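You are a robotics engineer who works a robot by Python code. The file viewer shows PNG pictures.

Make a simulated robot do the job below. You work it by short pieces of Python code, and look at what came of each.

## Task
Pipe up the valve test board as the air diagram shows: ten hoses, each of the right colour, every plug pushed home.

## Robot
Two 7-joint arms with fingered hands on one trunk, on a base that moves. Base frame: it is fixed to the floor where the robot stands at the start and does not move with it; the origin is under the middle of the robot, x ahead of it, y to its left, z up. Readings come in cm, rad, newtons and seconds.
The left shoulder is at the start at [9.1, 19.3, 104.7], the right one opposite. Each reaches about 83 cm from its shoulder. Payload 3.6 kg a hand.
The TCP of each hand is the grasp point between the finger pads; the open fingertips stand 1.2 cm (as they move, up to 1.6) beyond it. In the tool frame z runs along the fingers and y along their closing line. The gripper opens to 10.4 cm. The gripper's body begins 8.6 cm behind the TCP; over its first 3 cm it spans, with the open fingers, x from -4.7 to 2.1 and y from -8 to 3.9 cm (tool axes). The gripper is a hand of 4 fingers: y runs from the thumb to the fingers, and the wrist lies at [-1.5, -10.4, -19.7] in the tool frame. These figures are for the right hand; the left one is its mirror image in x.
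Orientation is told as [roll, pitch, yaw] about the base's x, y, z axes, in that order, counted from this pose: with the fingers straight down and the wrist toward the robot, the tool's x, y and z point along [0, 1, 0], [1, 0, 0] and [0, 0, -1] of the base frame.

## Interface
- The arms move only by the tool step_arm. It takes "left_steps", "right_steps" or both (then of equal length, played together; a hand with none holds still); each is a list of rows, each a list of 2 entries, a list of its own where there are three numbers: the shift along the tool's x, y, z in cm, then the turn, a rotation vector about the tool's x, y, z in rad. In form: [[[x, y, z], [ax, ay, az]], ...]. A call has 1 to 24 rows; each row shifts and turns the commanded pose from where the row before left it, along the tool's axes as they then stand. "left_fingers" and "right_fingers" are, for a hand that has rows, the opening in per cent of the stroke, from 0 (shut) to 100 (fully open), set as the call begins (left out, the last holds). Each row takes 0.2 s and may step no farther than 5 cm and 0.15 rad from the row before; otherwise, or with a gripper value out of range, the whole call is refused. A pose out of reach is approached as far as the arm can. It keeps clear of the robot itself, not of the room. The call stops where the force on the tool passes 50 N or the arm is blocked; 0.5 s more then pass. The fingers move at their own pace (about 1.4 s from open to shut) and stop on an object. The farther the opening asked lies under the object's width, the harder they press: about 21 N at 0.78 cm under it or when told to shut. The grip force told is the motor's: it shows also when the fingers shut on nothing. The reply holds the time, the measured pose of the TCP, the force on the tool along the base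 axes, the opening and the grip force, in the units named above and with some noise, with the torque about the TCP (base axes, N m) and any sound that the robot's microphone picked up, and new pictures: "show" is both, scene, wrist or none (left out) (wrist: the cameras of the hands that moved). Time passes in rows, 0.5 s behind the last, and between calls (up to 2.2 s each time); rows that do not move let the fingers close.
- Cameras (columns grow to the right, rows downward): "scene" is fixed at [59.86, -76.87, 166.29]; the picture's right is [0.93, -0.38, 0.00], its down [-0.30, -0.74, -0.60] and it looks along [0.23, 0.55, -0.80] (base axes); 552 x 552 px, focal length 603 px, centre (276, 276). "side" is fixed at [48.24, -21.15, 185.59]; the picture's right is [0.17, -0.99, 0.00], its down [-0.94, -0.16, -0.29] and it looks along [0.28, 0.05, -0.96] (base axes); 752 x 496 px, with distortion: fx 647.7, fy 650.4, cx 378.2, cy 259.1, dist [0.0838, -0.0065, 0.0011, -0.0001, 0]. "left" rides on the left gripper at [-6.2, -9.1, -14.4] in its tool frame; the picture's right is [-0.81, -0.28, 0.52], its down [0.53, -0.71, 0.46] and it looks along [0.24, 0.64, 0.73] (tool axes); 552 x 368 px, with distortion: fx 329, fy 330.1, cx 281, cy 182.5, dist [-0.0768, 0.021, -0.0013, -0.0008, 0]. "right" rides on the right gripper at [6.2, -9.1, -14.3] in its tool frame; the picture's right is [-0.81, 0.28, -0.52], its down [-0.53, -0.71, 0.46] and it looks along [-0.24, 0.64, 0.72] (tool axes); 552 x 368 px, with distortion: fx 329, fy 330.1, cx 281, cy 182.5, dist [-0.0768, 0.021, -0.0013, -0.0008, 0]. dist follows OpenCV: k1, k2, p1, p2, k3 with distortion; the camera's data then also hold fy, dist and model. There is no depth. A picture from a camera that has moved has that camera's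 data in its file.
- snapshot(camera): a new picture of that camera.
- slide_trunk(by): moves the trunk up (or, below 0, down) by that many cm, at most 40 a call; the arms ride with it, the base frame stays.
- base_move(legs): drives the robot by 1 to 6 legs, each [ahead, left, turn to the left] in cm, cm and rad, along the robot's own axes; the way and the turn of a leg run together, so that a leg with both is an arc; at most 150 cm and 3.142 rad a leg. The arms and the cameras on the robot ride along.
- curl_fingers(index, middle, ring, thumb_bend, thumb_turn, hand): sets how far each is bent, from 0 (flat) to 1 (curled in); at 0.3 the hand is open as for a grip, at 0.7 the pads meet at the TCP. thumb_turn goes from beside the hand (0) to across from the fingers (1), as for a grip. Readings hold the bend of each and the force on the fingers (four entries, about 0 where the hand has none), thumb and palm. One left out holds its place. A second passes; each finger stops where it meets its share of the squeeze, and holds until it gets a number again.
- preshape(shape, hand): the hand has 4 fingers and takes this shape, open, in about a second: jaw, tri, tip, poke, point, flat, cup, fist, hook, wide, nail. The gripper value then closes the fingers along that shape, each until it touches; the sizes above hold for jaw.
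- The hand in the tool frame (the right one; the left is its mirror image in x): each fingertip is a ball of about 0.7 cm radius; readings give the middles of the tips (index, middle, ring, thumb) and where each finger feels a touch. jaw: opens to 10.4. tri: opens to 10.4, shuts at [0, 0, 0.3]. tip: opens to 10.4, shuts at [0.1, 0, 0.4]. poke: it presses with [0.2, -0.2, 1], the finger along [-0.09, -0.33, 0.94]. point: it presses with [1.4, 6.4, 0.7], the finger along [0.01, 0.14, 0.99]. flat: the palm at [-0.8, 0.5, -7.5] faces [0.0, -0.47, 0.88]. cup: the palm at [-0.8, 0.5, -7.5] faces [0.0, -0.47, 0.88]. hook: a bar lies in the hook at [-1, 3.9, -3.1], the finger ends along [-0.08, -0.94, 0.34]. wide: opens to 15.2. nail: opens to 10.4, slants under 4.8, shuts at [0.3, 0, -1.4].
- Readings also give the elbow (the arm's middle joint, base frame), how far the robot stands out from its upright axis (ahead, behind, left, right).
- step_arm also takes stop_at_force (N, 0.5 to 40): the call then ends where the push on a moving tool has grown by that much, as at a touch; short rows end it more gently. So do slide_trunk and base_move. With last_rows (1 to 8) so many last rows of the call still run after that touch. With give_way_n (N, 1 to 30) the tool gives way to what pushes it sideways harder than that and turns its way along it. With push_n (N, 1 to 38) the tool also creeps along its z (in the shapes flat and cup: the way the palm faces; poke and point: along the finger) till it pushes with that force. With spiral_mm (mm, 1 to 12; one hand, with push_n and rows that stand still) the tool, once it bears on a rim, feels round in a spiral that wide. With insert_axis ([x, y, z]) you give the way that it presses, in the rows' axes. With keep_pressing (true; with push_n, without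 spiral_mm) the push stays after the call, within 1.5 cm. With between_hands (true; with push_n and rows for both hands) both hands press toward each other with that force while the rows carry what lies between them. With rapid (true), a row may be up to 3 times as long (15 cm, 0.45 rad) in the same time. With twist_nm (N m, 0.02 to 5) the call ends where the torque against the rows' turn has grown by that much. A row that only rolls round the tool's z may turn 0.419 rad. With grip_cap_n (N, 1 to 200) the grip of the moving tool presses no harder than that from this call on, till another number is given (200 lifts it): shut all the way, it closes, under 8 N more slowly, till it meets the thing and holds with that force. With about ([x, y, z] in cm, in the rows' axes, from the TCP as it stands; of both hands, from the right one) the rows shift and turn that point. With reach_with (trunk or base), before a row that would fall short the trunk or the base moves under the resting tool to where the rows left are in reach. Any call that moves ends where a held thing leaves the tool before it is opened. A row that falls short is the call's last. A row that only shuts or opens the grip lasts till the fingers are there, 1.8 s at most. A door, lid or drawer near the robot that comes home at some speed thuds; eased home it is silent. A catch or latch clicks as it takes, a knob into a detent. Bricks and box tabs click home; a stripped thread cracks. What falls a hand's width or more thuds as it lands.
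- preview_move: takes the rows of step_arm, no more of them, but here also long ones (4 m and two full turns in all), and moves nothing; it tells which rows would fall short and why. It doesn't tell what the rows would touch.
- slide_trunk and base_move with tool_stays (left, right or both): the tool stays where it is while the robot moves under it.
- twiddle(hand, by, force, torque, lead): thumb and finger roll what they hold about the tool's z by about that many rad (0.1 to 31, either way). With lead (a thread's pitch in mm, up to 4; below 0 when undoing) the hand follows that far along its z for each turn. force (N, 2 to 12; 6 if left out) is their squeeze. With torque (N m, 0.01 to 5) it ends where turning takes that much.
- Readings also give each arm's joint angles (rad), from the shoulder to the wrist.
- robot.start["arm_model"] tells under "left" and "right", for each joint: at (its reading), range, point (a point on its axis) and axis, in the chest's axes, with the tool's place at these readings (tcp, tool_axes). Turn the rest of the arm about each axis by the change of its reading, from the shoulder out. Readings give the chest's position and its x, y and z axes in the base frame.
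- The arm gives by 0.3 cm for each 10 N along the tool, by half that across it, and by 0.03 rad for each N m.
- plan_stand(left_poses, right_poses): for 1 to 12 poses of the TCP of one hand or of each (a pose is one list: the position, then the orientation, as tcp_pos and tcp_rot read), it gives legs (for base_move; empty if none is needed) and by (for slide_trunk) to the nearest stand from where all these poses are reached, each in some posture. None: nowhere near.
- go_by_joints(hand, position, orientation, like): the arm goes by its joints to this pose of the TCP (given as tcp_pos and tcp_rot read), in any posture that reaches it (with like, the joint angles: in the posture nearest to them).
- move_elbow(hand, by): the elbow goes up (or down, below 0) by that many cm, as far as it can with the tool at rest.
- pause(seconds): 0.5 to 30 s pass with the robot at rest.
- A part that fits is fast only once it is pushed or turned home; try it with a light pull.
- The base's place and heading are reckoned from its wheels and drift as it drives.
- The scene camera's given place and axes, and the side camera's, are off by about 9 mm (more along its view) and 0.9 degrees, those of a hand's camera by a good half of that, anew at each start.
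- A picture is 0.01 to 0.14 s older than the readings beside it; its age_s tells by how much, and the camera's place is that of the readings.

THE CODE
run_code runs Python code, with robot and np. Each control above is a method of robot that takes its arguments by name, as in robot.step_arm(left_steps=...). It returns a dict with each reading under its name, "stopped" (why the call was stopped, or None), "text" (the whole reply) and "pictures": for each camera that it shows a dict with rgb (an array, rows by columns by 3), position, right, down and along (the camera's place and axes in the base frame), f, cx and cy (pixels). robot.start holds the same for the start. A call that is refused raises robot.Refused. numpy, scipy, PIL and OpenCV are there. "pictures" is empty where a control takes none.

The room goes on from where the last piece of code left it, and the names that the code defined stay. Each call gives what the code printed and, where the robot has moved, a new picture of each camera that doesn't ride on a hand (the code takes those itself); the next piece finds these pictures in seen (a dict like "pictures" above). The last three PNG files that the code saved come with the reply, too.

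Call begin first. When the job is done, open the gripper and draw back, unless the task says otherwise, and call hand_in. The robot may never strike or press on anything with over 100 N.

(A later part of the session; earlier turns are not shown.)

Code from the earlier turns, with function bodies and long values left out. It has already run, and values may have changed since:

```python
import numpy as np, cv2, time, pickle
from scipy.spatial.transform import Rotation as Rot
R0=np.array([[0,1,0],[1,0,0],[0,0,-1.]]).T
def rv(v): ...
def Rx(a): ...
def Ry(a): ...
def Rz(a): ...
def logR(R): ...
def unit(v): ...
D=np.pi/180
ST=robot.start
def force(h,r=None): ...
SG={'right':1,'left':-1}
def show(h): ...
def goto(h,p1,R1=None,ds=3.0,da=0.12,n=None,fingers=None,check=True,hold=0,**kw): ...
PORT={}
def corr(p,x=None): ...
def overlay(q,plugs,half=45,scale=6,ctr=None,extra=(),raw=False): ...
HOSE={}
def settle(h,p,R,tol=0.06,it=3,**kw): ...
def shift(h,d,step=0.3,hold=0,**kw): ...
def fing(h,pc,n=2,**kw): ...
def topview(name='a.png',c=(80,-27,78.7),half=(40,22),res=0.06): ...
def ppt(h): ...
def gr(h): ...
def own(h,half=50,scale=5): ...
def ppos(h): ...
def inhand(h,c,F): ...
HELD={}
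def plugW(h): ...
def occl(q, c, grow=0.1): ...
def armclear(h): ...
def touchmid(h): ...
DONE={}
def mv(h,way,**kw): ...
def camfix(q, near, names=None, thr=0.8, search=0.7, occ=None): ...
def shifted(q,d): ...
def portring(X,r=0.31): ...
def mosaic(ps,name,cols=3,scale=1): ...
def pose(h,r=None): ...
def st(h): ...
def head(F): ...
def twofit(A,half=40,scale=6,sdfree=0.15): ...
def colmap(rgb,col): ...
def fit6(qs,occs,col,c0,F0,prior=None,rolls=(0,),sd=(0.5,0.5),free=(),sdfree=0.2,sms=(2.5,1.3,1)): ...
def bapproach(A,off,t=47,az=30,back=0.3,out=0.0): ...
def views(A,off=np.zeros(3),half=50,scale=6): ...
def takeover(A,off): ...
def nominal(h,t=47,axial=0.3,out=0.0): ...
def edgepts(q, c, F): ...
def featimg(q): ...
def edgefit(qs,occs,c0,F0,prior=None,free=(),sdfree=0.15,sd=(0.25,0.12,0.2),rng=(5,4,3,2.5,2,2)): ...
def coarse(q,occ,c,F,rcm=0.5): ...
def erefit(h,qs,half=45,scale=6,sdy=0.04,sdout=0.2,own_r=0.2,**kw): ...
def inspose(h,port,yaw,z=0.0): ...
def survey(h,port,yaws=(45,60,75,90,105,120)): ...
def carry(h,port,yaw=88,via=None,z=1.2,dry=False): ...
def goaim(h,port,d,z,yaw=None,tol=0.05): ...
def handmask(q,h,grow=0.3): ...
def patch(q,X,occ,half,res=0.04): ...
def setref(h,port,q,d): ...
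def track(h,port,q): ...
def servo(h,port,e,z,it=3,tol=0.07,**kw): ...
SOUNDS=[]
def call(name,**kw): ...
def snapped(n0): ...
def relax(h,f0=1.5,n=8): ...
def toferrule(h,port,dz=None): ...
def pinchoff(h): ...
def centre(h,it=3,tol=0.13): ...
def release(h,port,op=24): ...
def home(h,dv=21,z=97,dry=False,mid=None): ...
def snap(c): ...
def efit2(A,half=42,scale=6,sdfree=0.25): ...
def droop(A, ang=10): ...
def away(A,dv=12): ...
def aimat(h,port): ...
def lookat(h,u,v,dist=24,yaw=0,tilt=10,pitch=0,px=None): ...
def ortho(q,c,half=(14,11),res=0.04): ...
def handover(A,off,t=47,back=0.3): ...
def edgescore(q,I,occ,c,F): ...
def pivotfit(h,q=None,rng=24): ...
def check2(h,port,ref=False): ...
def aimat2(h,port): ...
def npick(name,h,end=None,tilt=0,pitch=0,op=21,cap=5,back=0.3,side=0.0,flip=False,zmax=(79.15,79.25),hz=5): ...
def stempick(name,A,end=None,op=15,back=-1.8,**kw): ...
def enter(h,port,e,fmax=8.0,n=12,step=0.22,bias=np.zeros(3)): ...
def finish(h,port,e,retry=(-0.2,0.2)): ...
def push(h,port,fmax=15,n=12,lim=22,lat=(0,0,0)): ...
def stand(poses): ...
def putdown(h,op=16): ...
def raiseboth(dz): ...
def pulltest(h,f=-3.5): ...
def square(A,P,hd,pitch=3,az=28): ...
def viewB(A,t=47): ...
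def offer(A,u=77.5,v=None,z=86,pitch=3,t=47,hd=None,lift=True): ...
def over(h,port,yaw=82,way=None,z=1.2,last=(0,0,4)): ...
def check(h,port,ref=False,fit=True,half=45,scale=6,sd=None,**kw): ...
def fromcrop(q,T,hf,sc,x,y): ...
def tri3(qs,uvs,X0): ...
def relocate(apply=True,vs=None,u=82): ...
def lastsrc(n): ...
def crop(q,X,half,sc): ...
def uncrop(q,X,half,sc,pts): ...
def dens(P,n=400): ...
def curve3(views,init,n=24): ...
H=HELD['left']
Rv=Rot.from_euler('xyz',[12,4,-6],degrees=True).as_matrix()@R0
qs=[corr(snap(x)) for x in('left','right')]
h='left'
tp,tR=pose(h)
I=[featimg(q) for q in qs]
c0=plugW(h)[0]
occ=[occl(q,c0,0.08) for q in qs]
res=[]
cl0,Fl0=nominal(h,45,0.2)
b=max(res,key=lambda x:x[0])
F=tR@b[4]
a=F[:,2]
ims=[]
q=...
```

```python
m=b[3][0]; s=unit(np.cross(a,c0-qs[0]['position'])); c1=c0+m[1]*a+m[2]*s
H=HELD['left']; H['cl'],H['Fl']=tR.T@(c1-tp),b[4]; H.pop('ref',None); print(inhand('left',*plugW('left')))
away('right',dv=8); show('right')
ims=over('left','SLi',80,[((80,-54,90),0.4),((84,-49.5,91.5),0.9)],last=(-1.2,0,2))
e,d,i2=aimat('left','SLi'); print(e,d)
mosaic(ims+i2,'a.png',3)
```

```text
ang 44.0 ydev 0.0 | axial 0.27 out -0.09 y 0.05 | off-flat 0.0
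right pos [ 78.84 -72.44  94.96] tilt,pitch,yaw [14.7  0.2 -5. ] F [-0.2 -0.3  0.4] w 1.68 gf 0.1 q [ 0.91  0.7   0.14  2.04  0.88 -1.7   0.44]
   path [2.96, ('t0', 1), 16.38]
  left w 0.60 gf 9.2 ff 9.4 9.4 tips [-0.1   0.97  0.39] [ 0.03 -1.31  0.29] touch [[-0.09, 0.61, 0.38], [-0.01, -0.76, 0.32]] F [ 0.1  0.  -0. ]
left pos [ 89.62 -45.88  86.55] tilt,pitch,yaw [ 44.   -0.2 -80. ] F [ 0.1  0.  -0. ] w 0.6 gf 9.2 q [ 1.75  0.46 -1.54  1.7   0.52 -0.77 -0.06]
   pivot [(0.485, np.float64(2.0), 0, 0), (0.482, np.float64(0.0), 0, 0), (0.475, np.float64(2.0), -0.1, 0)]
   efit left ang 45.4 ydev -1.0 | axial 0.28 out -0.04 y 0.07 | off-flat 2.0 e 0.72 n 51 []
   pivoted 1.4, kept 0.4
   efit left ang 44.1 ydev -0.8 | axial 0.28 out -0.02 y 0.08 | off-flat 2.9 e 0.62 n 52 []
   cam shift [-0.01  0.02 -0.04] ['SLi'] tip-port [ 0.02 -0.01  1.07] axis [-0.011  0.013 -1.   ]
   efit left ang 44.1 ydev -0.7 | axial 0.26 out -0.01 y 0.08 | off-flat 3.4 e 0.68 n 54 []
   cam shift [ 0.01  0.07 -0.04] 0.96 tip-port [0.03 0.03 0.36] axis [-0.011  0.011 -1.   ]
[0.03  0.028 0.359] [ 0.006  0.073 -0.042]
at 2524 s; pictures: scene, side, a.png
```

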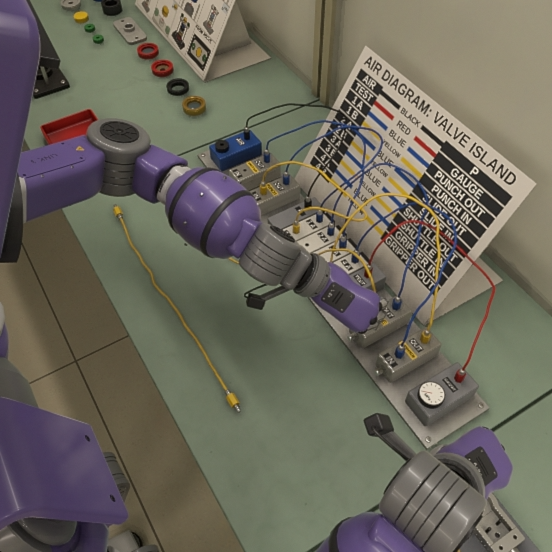

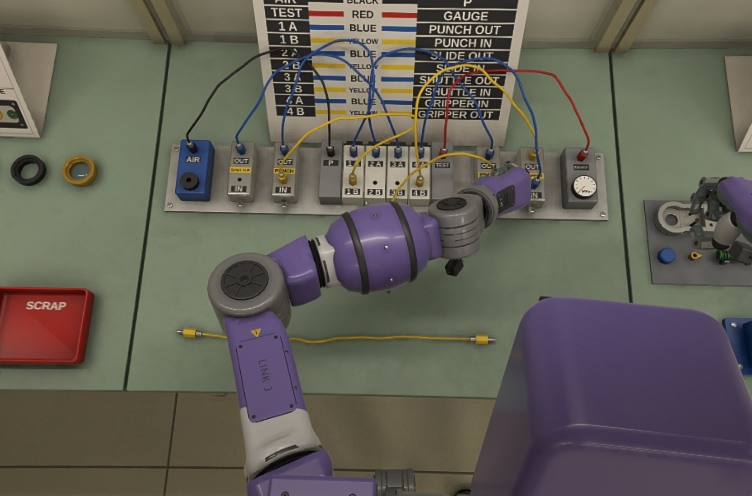

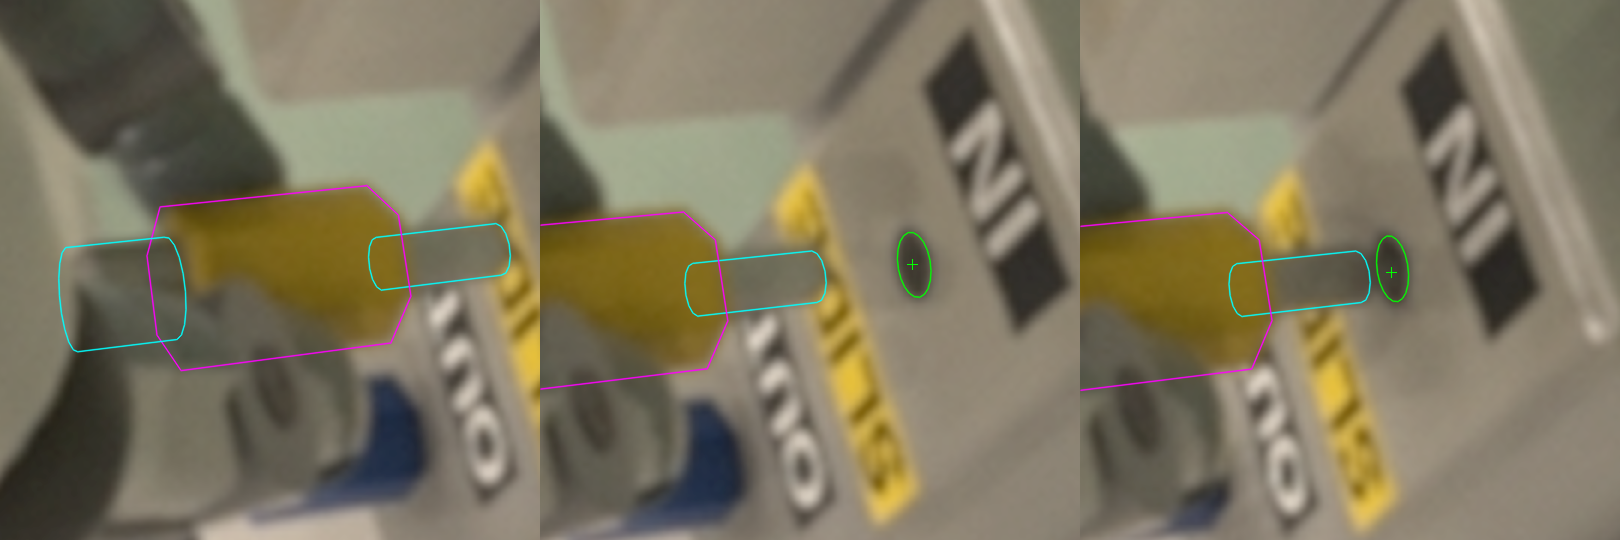

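```python
ok,ims=finish('left','SLi',e); print(ok,SOUNDS[-2:])
if ok:
    ims.append(release('left','SLi',op=19)); home('left',dv=37,z=96,mid=(76,-32,99))
    topview('b.png',c=(78,-28,78.7),half=(34,22),res=0.06)
mosaic(ims,'a.png',5)
```

```text
tip [-0.06  0.07  0.06] F [-0.1  0.  -0.3] w 0.6 0.96
   tip [-0.04  0.05 -0.07] F [-0.5  0.5  0.8] w 0.54 0.96
   tip [-0.07  0.02 -0.23] F [-0.1  0.1  2.6] w 0.53 0.97
   tip [-0.02  0.03 -0.33] F [0.1 0.2 3.3] w 0.49 0.96
   tip [ 0.01  0.05 -0.56] F [-0.3  0.1  4.4] w 0.49 0.95
   tip [ 0.03  0.02 -0.6 ] F [-0.2 -0.   4.8] w 0.49 0.96
   tip [-0.01 -0.02 -0.74] F [-0.1  0.4  7.8] w 0.49 0.95
   tip [ 0.   -0.04 -0.81] F [-0.2  0.3  9.6] w 0.65 0.94
   pp [ 89.61 -45.8   85.76] F [ 0.1 -0.3  0.1] w 0.28 ff 4.5 4.2 touch [ 89.82 -46.16  85.71] [ 89.49 -45.35  85.84]
   pinch off [ 0.05  0.01 -0.  ] span 0.89
   pp [ 89.75 -45.74  85.66] F [-0.1  0.1  3.7] w 0.19 ff 9.9 10.1 touch [ 89.81 -46.18  85.59] [ 89.59 -45.27  85.62]
   pp [ 89.93 -45.78  85.62] F [0.3 0.2 6.4] w 0.22 ff 10.5 10.2 touch [ 89.97 -46.29  85.47] [ 89.9  -45.39  85.7 ]
   pp [ 89.72 -45.87  85.36] F [ 0.3 -0.1  8.8] w 0.23 ff 10.5 10.5 touch [ 89.73 -46.33  85.22] [ 89.65 -45.51  85.5 ]
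   pp [ 89.79 -45.92  85.46] F [-0.1 -0.5 11.4] w 0.23 ff 11.4 10.5 touch [ 89.86 -46.4   85.19] [ 89.84 -45.62  85.58]
   pp [ 89.73 -46.02  85.4 ] F [ 0.8 -0.2 15.6] w 0.19 ff 13.4 10.4 touch [ 89.8  -46.61  85.09] [ 89.69 -45.58  85.52]
   pp [ 89.8  -45.89  85.29] F [-0.4 -0.3 16.7] w 0.11 ff 16.0 10.0 touch [ 89.76 -46.55  84.82] [ 89.87 -45.49  85.48]
   pp [ 89.65 -45.94  85.05] F [-0.1  0.2 20.1] w 0.11 ff 17.3 10.5 touch [ 89.71 -46.61  84.65] [ 89.73 -45.53  85.28]
   pp [ 89.8  -46.02  85.22] F [-1.   1.  24.3] w 0.1 ff 19.6 11.6 touch [ 89.72 -46.6   84.65] [ 89.92 -45.62  85.3 ]
False [(2324.2, 'heard: snap'), (2417.6, 'heard: snap')]
at 2553 s; pictures: scene, side, a.png
```

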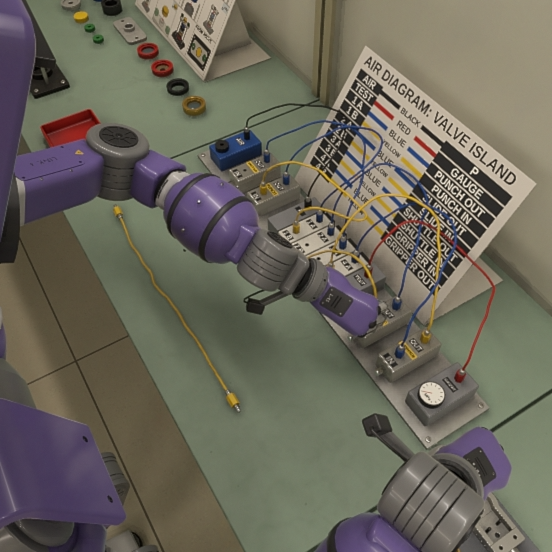

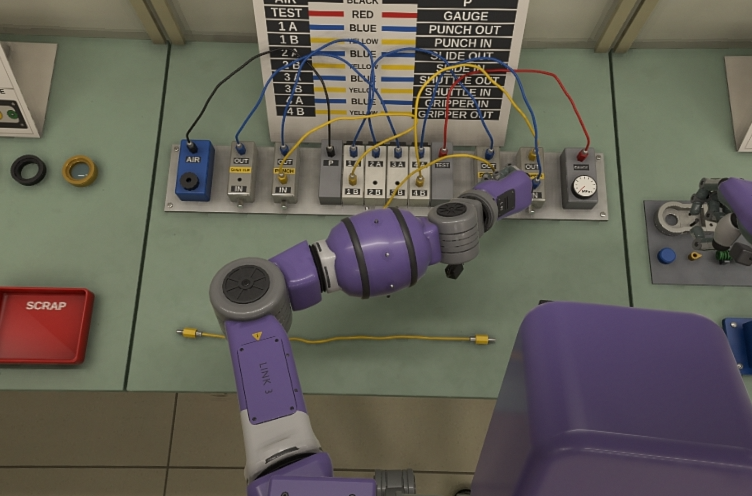

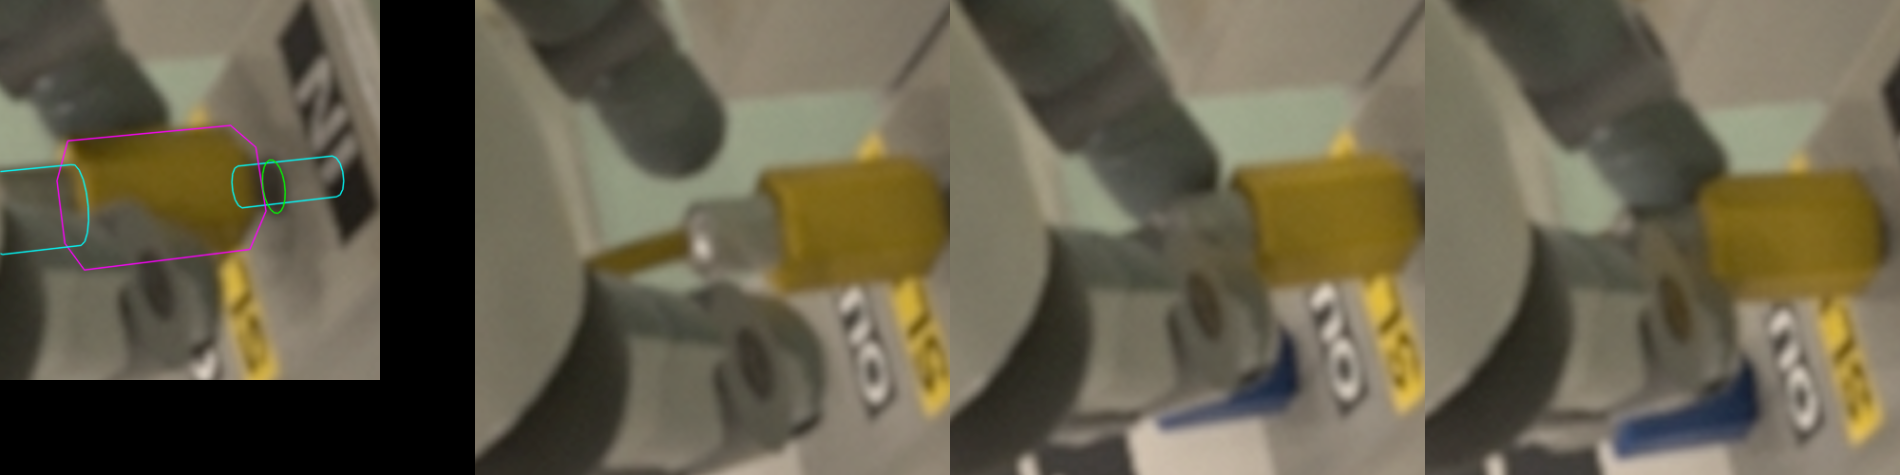

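```python
for n in ['push','relax','toferrule','centre','pinchoff']: print(lastsrc(n))
relax('left'); st('left')
q=corr(snap('left')); X=PORT['SLi']
ims=[overlay(q,[],45,7,ctr=X+[0,0,1.5],raw=True)]
mosaic(ims,'a.png',2)
```

```text
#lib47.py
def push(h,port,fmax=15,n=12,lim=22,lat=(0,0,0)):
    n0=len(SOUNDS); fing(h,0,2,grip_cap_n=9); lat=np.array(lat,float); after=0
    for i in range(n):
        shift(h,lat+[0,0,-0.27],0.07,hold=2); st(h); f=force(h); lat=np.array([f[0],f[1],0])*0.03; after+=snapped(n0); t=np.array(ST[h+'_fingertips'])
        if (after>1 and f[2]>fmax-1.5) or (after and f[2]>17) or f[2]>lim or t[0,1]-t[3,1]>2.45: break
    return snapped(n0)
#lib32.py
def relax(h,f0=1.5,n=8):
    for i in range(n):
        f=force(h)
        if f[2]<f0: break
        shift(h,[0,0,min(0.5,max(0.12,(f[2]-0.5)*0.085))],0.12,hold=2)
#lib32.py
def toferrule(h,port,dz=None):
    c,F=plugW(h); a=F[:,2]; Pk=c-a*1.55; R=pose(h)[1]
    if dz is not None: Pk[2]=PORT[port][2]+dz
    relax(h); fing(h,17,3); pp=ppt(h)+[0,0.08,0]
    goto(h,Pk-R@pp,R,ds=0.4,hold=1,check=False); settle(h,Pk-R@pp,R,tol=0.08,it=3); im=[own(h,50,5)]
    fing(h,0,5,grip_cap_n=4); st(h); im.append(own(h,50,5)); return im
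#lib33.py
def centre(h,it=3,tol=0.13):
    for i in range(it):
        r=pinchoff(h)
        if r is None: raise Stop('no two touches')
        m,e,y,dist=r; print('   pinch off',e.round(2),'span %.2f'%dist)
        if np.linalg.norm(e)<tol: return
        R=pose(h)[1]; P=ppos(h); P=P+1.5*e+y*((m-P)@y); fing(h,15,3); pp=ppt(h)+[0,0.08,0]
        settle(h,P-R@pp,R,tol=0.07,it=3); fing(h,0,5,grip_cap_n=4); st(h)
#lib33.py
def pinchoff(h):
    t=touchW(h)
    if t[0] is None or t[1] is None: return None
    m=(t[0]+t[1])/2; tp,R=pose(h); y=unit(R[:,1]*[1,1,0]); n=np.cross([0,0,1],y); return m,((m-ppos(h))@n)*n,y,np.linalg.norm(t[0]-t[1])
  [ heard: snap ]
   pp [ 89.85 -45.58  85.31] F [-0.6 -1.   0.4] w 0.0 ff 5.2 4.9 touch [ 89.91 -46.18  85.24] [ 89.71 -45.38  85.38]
at 2559 s; pictures: scene, side, a.png
```

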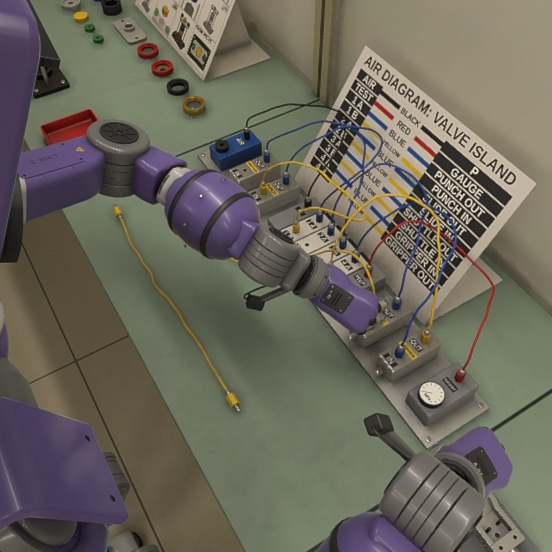

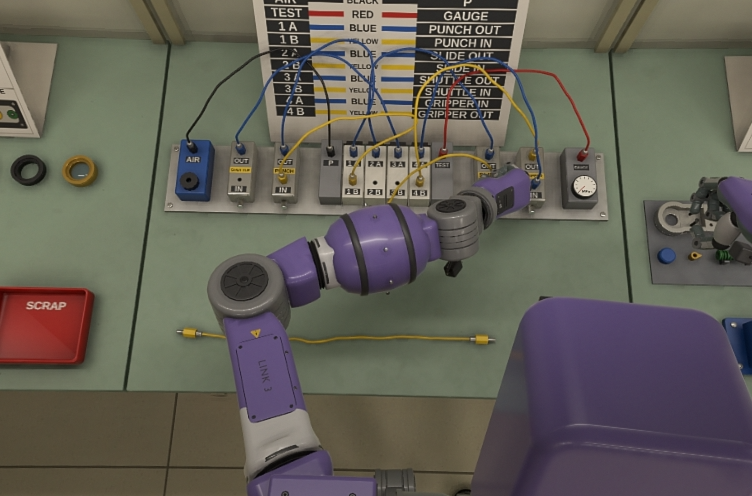

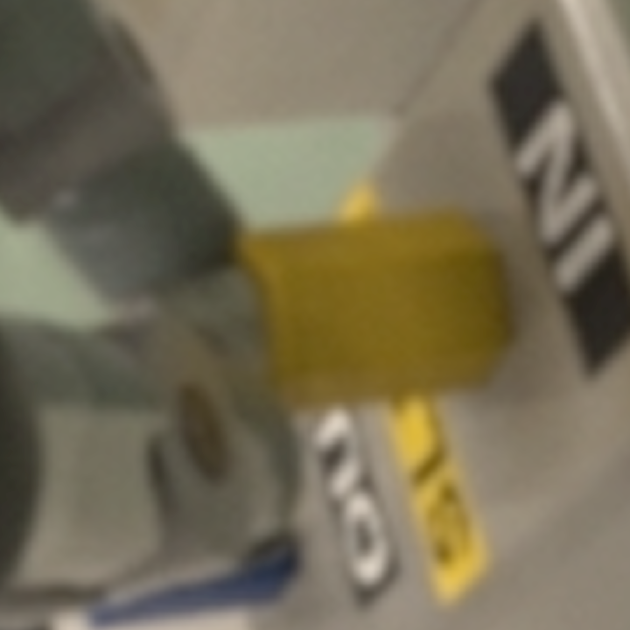

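```python
print(SOUNDS[-1])
for i in range(6):
    shift('left',[0,0,-0.27],0.09,hold=2); st('left')
    if force('left')[2]>12: break
ims=[own('left',50,5)]
ims.append(release('left','SLi',op=19)); home('left',dv=37,z=96,mid=(76,-32,99))
topview('b.png',c=(78,-28,78.7),half=(34,22),res=0.06)
mosaic(ims,'a.png',5)
```

```text
(2554.3, 'heard: snap')
   pp [ 89.7  -45.75  85.17] F [-0.2 -0.5  2.4] w 0.0 ff 9.8 8.2 touch [ 89.9  -46.4   84.96] [ 89.7  -45.55  85.3 ]
   pp [ 89.86 -45.9   85.07] F [-0.4 -0.7  6.7] w 0.0 ff 12.8 10.6 touch [ 89.87 -46.5   84.73] [ 89.89 -45.61  85.15]
   pp [ 89.85 -45.92  85.03] F [-1.1 -0.2  9.7] w 0.0 ff 13.9 11.0 touch [ 89.93 -46.47  84.67] [ 89.97 -45.57  85.22]
   pp [ 89.83 -45.94  84.98] F [-0.5  0.4 12.1] w 0.0 ff 14.9 11.7 touch [ 89.83 -46.53  84.62] [ 89.77 -45.49  85.1 ]
   pull -3.1 N z 86.22
left pos [ 83.2  -47.03  93.09] tilt,pitch,yaw [ 44.5  -0.4 -80.3] F [ 0.5  0.6 -0.3] w 2.21 gf 0.0 q [ 1.82  0.5  -1.48  2.02  0.53 -1.04  0.04]
  ! left q2 1.51
left pos [79.85 -4.35 96.19] tilt,pitch,yaw [-15.1  -0.2  -0.1] F [ 0.5  0.4 -0.4] w 2.21 gf 0.0 q [ 0.82  1.2   0.    1.83  1.33 -1.27  0.35]
at 2586 s; pictures: scene, side, b.png, a.png
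```

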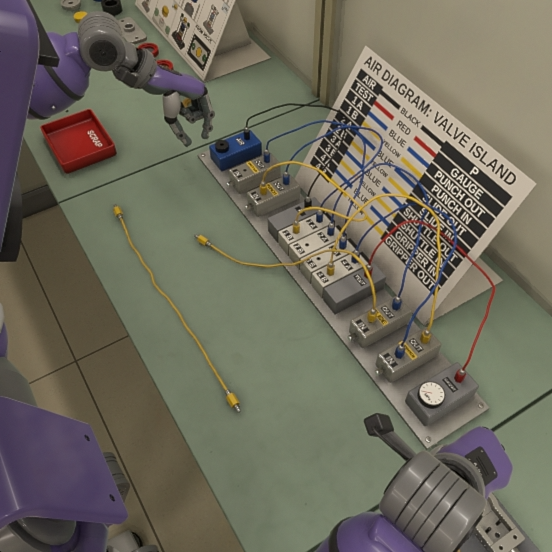

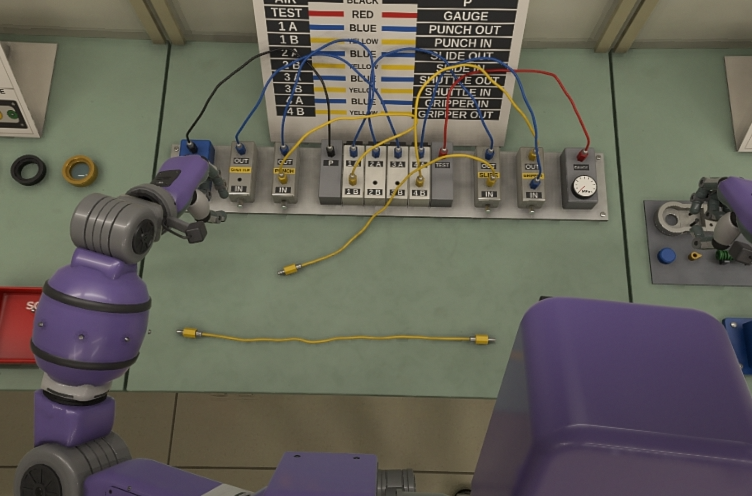

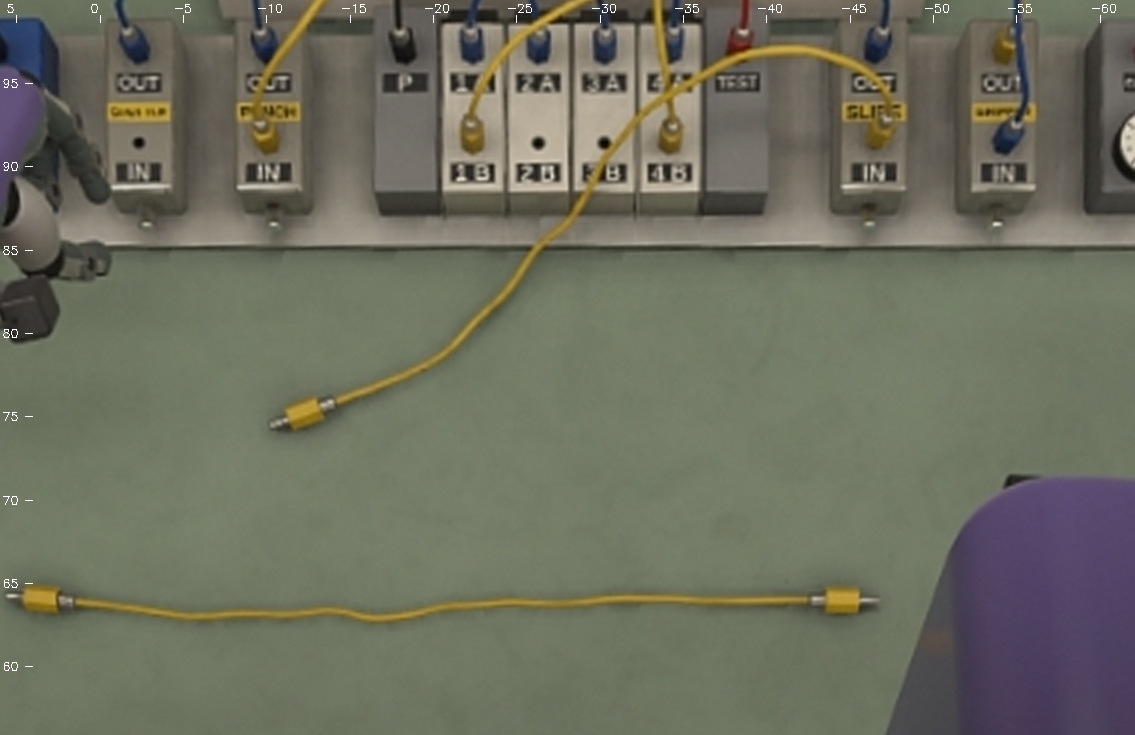

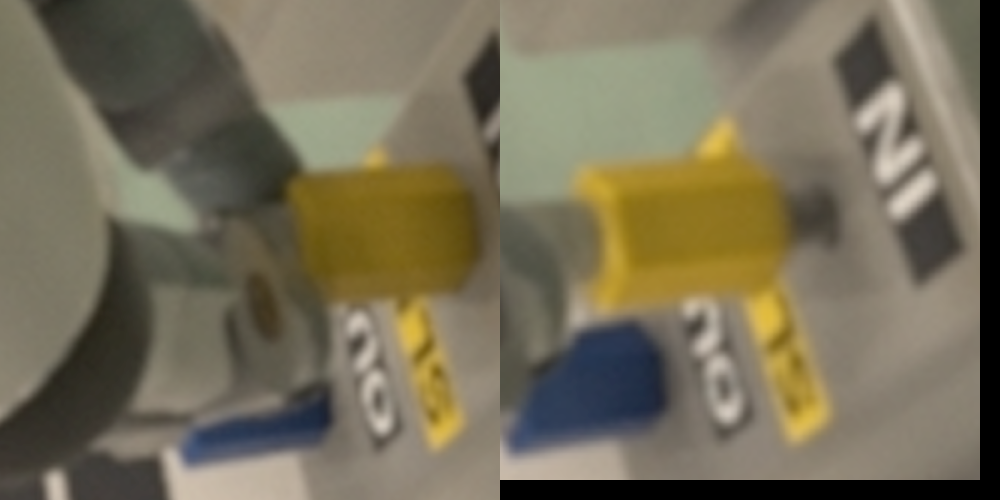

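```python
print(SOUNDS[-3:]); DONE.pop('SLi')
h='left'; X=PORT['SLi']; R=Rot.from_euler('xyz',[44,-0.2,-80],degrees=True).as_matrix()@R0; b=-unit(R[:,2]*[1,1,0])
fing(h,20,2,grip_cap_n=4); Pk=X+[0,0,3.25]
R0_=pose(h)[1]
mv(h,[(np.array([76,-32,99.]),R0_@rv(logR(R0_.T@R)*0.45)),(Pk+b*6.6+[0,0,7],R)],ds=3,da=0.12)
mv(h,[(Pk+b*2.6+[0,0,2.0],R)],ds=1,hold=2,stop_at_force=4); show(h)
q=corr(snap(h)); ims=[overlay(q,[],45,7,ctr=X+[0,0,1.5],raw=True),q['rgb']]
mosaic(ims,'a.png',2); print(lastsrc('check')); print(lastsrc('track')); print(lastsrc('edgescore'))
```

```text
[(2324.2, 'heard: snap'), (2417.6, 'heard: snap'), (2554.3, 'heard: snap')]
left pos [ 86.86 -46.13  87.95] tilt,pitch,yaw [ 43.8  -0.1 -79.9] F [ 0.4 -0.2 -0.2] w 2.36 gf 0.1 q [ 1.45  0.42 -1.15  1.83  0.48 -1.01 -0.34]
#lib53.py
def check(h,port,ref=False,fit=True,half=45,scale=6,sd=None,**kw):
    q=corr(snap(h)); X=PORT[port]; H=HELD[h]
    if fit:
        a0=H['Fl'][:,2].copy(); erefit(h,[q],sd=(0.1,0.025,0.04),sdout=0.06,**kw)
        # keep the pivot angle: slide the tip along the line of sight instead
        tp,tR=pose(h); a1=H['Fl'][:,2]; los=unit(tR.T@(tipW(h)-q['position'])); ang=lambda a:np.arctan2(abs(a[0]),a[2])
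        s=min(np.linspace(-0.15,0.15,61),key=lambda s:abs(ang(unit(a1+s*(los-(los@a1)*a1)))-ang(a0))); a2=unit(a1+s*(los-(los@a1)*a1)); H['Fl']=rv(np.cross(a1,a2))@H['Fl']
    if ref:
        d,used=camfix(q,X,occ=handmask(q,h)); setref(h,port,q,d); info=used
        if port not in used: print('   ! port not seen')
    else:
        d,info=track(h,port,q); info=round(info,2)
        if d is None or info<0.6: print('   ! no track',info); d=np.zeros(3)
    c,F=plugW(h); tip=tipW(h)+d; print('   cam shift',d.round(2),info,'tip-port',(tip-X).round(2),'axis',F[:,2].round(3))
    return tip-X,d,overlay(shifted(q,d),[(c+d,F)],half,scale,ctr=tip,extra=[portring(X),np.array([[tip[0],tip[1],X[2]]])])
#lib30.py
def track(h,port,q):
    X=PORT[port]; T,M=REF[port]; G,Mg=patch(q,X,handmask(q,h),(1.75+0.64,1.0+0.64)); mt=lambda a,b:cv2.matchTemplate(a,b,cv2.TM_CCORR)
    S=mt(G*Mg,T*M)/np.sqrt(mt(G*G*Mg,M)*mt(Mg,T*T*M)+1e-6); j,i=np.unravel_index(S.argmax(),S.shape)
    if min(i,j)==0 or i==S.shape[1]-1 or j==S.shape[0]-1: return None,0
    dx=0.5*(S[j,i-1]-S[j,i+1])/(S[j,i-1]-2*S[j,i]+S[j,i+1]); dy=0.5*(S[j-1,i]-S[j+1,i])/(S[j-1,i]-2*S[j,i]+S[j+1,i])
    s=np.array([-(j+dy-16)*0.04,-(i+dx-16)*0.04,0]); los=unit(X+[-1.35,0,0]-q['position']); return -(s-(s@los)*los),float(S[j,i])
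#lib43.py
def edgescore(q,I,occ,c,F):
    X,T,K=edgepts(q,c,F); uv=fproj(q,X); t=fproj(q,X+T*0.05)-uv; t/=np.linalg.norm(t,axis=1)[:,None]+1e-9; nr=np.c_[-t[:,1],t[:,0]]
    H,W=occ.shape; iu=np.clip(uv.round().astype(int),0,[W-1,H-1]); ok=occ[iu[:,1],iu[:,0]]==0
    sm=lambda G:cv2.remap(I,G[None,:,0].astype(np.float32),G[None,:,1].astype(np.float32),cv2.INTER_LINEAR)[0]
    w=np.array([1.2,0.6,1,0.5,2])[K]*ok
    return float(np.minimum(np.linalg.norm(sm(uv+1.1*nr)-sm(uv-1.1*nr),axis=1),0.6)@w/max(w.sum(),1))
at 2594 s; pictures: scene, side, a.png
```

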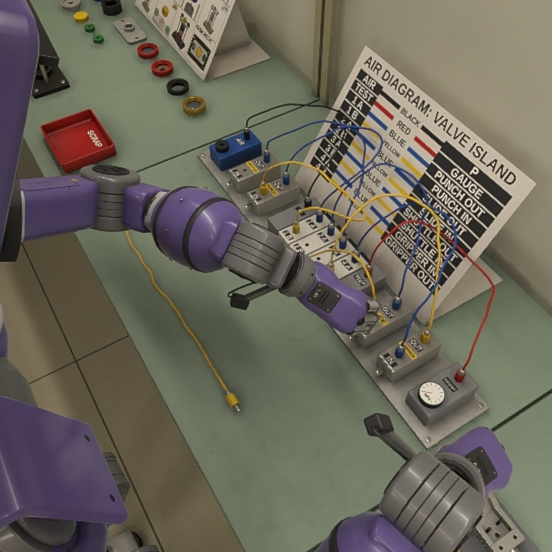

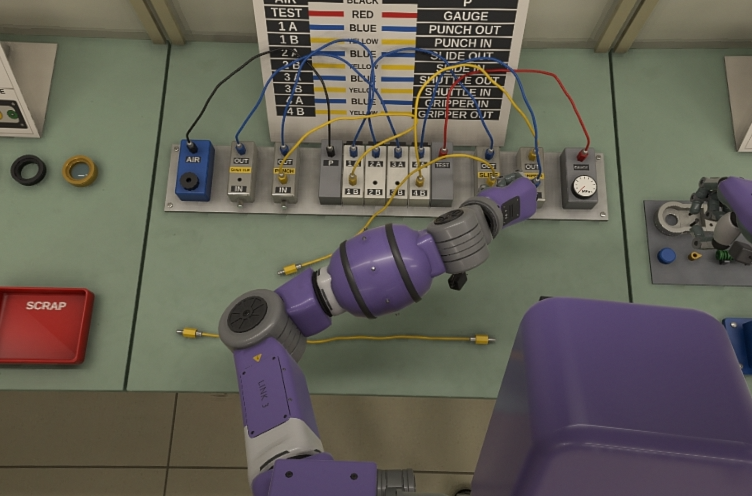

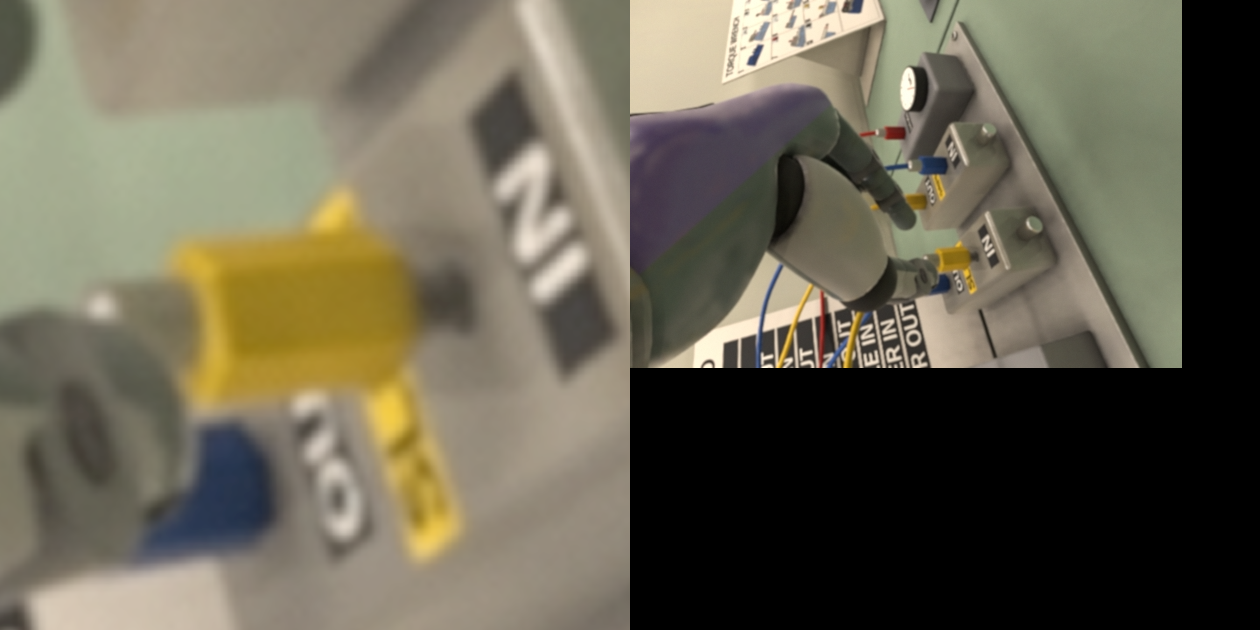

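```python
print(lastsrc('tipW'),lastsrc('frame'),lastsrc('shifted'))
d,used=camfix(q,X,occ=handmask(q,h)); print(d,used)
q2=shifted(q,d); I=featimg(q2); occ=occl(q,X+[0,0,1.5],0.08); L=[]
for g in np.arange(0,1.3,0.05):
    for tv in(-6,-3,0,3,6):
        for roll in range(0,60,10):
            F=Rx(tv*D)@Rz(roll*D)@np.diag([1,-1,-1.]); c=X-F[:,2]*(1.0+g); L.append((edgescore(q2,I,occ,c,F),g,tv,roll,c,F))
L.sort(key=lambda x:-x[0]); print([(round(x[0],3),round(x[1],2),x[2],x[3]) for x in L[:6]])
mosaic([overlay(q2,[L[0][4:6]],45,7,ctr=X+[0,0,1.5],extra=[portring(X)])],'a.png',1)
```

```text
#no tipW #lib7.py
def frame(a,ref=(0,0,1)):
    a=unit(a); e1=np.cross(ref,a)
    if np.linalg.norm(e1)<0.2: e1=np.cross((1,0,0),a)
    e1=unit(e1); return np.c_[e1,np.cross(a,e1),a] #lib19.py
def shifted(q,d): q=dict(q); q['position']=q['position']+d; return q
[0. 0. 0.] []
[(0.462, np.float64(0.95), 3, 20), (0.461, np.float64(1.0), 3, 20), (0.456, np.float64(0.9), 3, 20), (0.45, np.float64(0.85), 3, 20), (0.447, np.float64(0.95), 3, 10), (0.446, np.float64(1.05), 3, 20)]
at 2594 s; pictures: a.png
```

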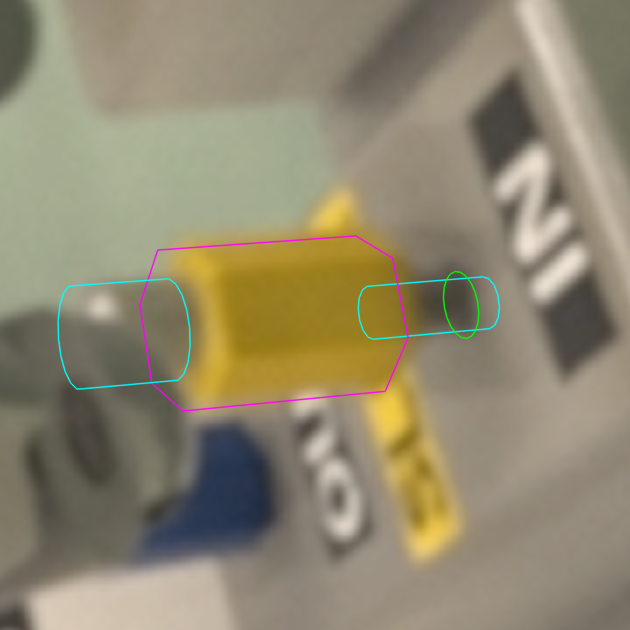

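```python
HELD[h]=dict(name='y4',col=HOSE['y4']['col']); pp=ppt(h)+[0,0.08,0]; Pk=X+[0,0,3.25]
goto(h,Pk-R@pp,R,ds=0.5,hold=1,check=False,stop_at_force=3); settle(h,Pk-R@pp,R,tol=0.08,it=3); ims=[own(h,50,5)]
fing(h,0,5,grip_cap_n=4); st(h); ims.append(own(h,50,5))
centre(h); r=pinchoff(h); lat=(X-r[0])*[1,1,0]*0.5; print(lat)
if np.linalg.norm(lat)>0.25: lat=unit(lat)*0.25
ok=push(h,'SLi',lat=lat); ims.append(own(h,50,5)); print(ok,SOUNDS[-2:])
mosaic(ims,'a.png',3)
```

```text
pp [ 89.66 -45.66  85.9 ] F [-0.  -0.2  0.7] w 0.42 ff 3.4 2.9 touch [ 89.77 -46.22  85.55] [ 89.56 -45.33  86.  ]
   pinch off [-0.01 -0.    0.  ] span 1.01
[ 0.037  0.002 -0.   ]
   pp [ 89.71 -45.66  85.66] F [ 0.6 -0.8  3. ] w 0.61 ff 9.6 7.8 touch [ 89.82 -46.28  85.31] [ 89.74 -45.35  85.63]
   pp [ 89.76 -45.73  85.69] F [ 0.5 -1.1  5.5] w 0.61 ff 10.4 7.7 touch [ 89.78 -46.3   85.35] [ 89.65 -45.36  85.68]
   pp [ 89.69 -45.83  85.63] F [ 0.4 -1.1  7.9] w 0.61 ff 11.5 8.0 touch [ 89.71 -46.48  85.23] [ 89.69 -45.42  85.6 ]
   pp [ 89.6  -45.93  85.44] F [ 0.2 -1.3 11.1] w 0.57 ff 11.6 8.7 touch [ 89.75 -46.6   85.01] [ 89.68 -45.56  85.36]
   pp [ 89.75 -46.05  85.13] F [ 0.2 -0.4 10.2] w 0.59 ff 11.0 9.1 touch [ 89.89 -46.65  84.77] [ 89.78 -45.81  85.05]
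   pp [ 89.76 -45.79  85.03] F [-0.   0.5 12.8] w 0.6 ff 11.7 10.3 touch [ 89.9  -46.45  84.57] [ 89.67 -45.29  85.  ]
   pp [ 89.84 -45.79  84.97] F [ 0.   0.9 16.9] w 0.58 ff 12.1 12.3 touch [ 89.91 -46.35  84.62] [ 89.81 -45.27  84.86]
   pp [ 89.78 -45.86  85.1 ] F [ 0.1  0.8 18.9] w 0.58 ff 15.3 11.9 touch [ 89.82 -46.51  84.76] [ 89.78 -45.31  84.91]
   pp [ 89.75 -45.89  84.95] F [-0.7  0.2 22.6] w 0.55 ff 16.6 12.8 touch [ 89.86 -46.55  84.6 ] [ 89.76 -45.43  84.86]
False [(2417.6, 'heard: snap'), (2554.3, 'heard: snap')]
at 2612 s; pictures: scene, side, a.png
```

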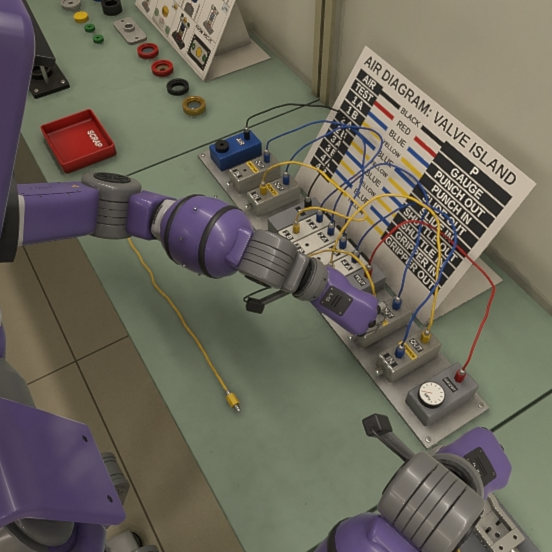

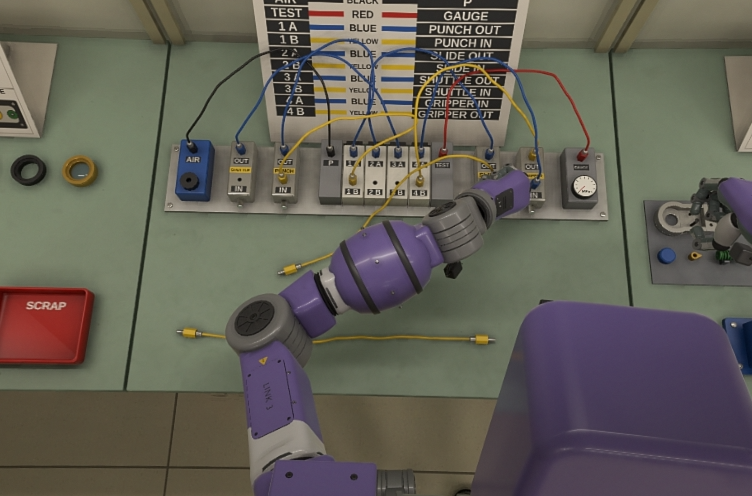

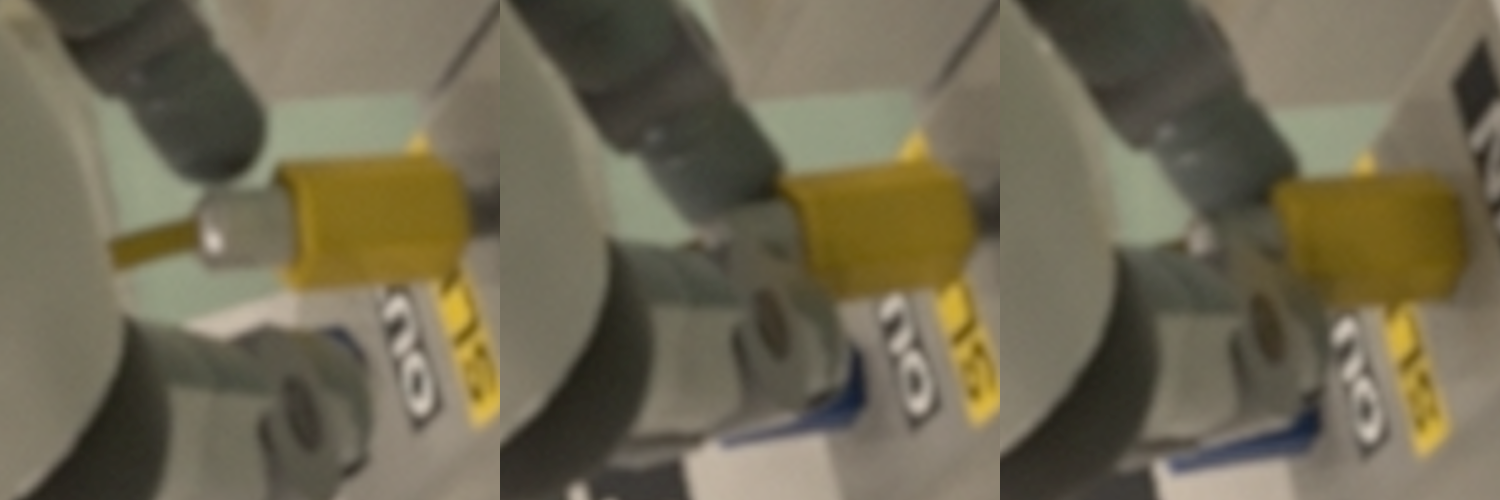

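```python
relax(h); st(h); print(SOUNDS[-1]); ims=[own(h,50,5)]
fing(h,0,2,grip_cap_n=12); log=[]
for i in range(22):
    shift(h,[0,0,0.08],0.08,hold=3); f=force(h); z=ppos(h)[2]; log.append((z,f[2])); print('  %.2f  %.1f'%(z,f[2]),f[:2].round(1),ST[h+'_grip_width'])
    if f[2]<-4.3 or z>85.7: break
ims.append(own(h,50,5)); shift(h,[0,0,-0.3],0.1,hold=2); st(h)
mosaic(ims,'a.png',3)
```

```text
pp [ 89.76 -45.87  84.99] F [ 0.3 -2.2 -0.1] w 0.55 ff 9.3 6.7 touch [ 89.83 -46.45  84.77] [ 89.62 -45.48  85.26]
(2554.3, 'heard: snap')
  85.14  0.1 [-0.6 -1.1] 0.46
  85.24  -0.0 [-0.8 -1. ] 0.46
  85.56  0.1 [-0.4 -0. ] 0.39
  85.55  0.1 [ 0.1 -0.5] 0.38
  85.60  -0.2 [-0.1  0.1] 0.38
  85.45  0.1 [ 0.3 -0.2] 0.39
  85.77  -0.0 [0.5 0. ] 0.39
   pp [ 89.94 -45.76  85.81] F [ 0.4 -0.   5.4] w 0.28 ff 10.8 8.2 touch [ 89.89 -46.2   85.44] [ 89.84 -45.24  85.48]
at 2629 s; pictures: scene, side, a.png
```

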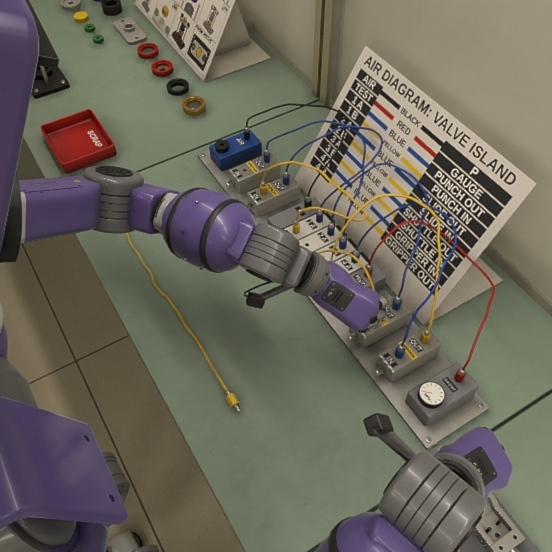

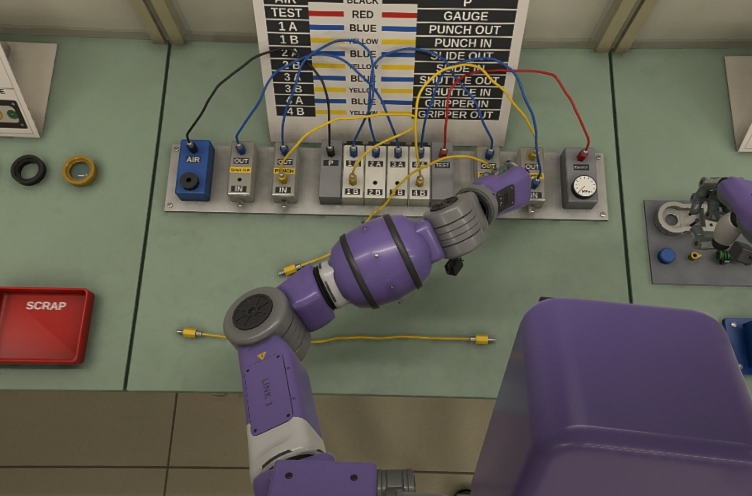

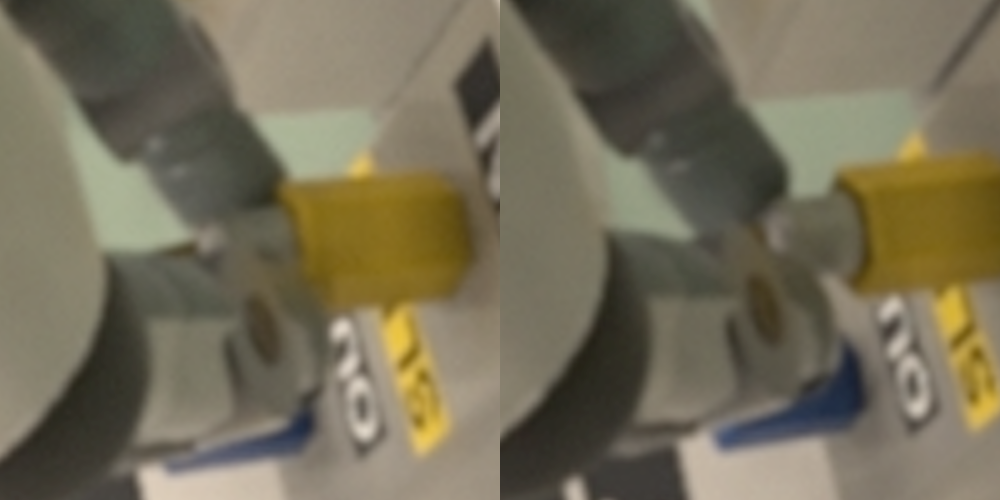

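```python
relax(h); fing(h,21,3); pp=ppt(h)+[0,0.08,0]; R=pose(h)[1]; Pk=X+[0,0,1.4]
goto(h,Pk-R@pp,R,ds=0.3,hold=1,check=False,stop_at_force=3); settle(h,Pk-R@pp,R,tol=0.08,it=3); ims=[own(h,50,5)]
fing(h,0,5,grip_cap_n=4); st(h); centre(h); fing(h,0,3,grip_cap_n=10); st(h); ims.append(own(h,50,5))
for i in range(22):
    shift(h,[0,0,0.06],0.06,hold=3); f=force(h); z=ppos(h)[2]; print('  %.2f  %.1f'%(z,f[2]),f[:2].round(1),ST[h+'_grip_width'])
    if f[2]<-4.0 or z>84.7: break
ims.append(own(h,50,5))
mosaic(ims,'a.png',3)
```

```text
goto left off by 0.32 cm 0.001 rad
  goto left off by 0.32 cm 0.000 rad
   pp [ 89.48 -45.75  83.85] F [ 0.1 -0.7  0.2] w 0.63 ff 5.3 4.1 touch [ 89.72 -46.42  83.74] [ 89.34 -45.12  83.97]
   pinch off [ 0.05  0.01 -0.  ] span 1.37
   pp [ 89.45 -45.71  83.81] F [ 0.9 -1.8  0.4] w 0.67 ff 10.8 9.0 touch [ 89.62 -46.38  83.73] [ 89.36 -45.13  83.95]
  83.83  1.0 [ 1.5 -2.7] 0.67
  83.93  -1.2 [ 0.5 -1.2] 0.67
  83.94  -1.6 [ 1.  -1.3] 0.67
  83.96  -2.3 [ 1.8 -1.7] 0.67
  83.89  -4.3 [ 0.1 -1.1] 0.67
at 2643 s; pictures: scene, side, a.png
```

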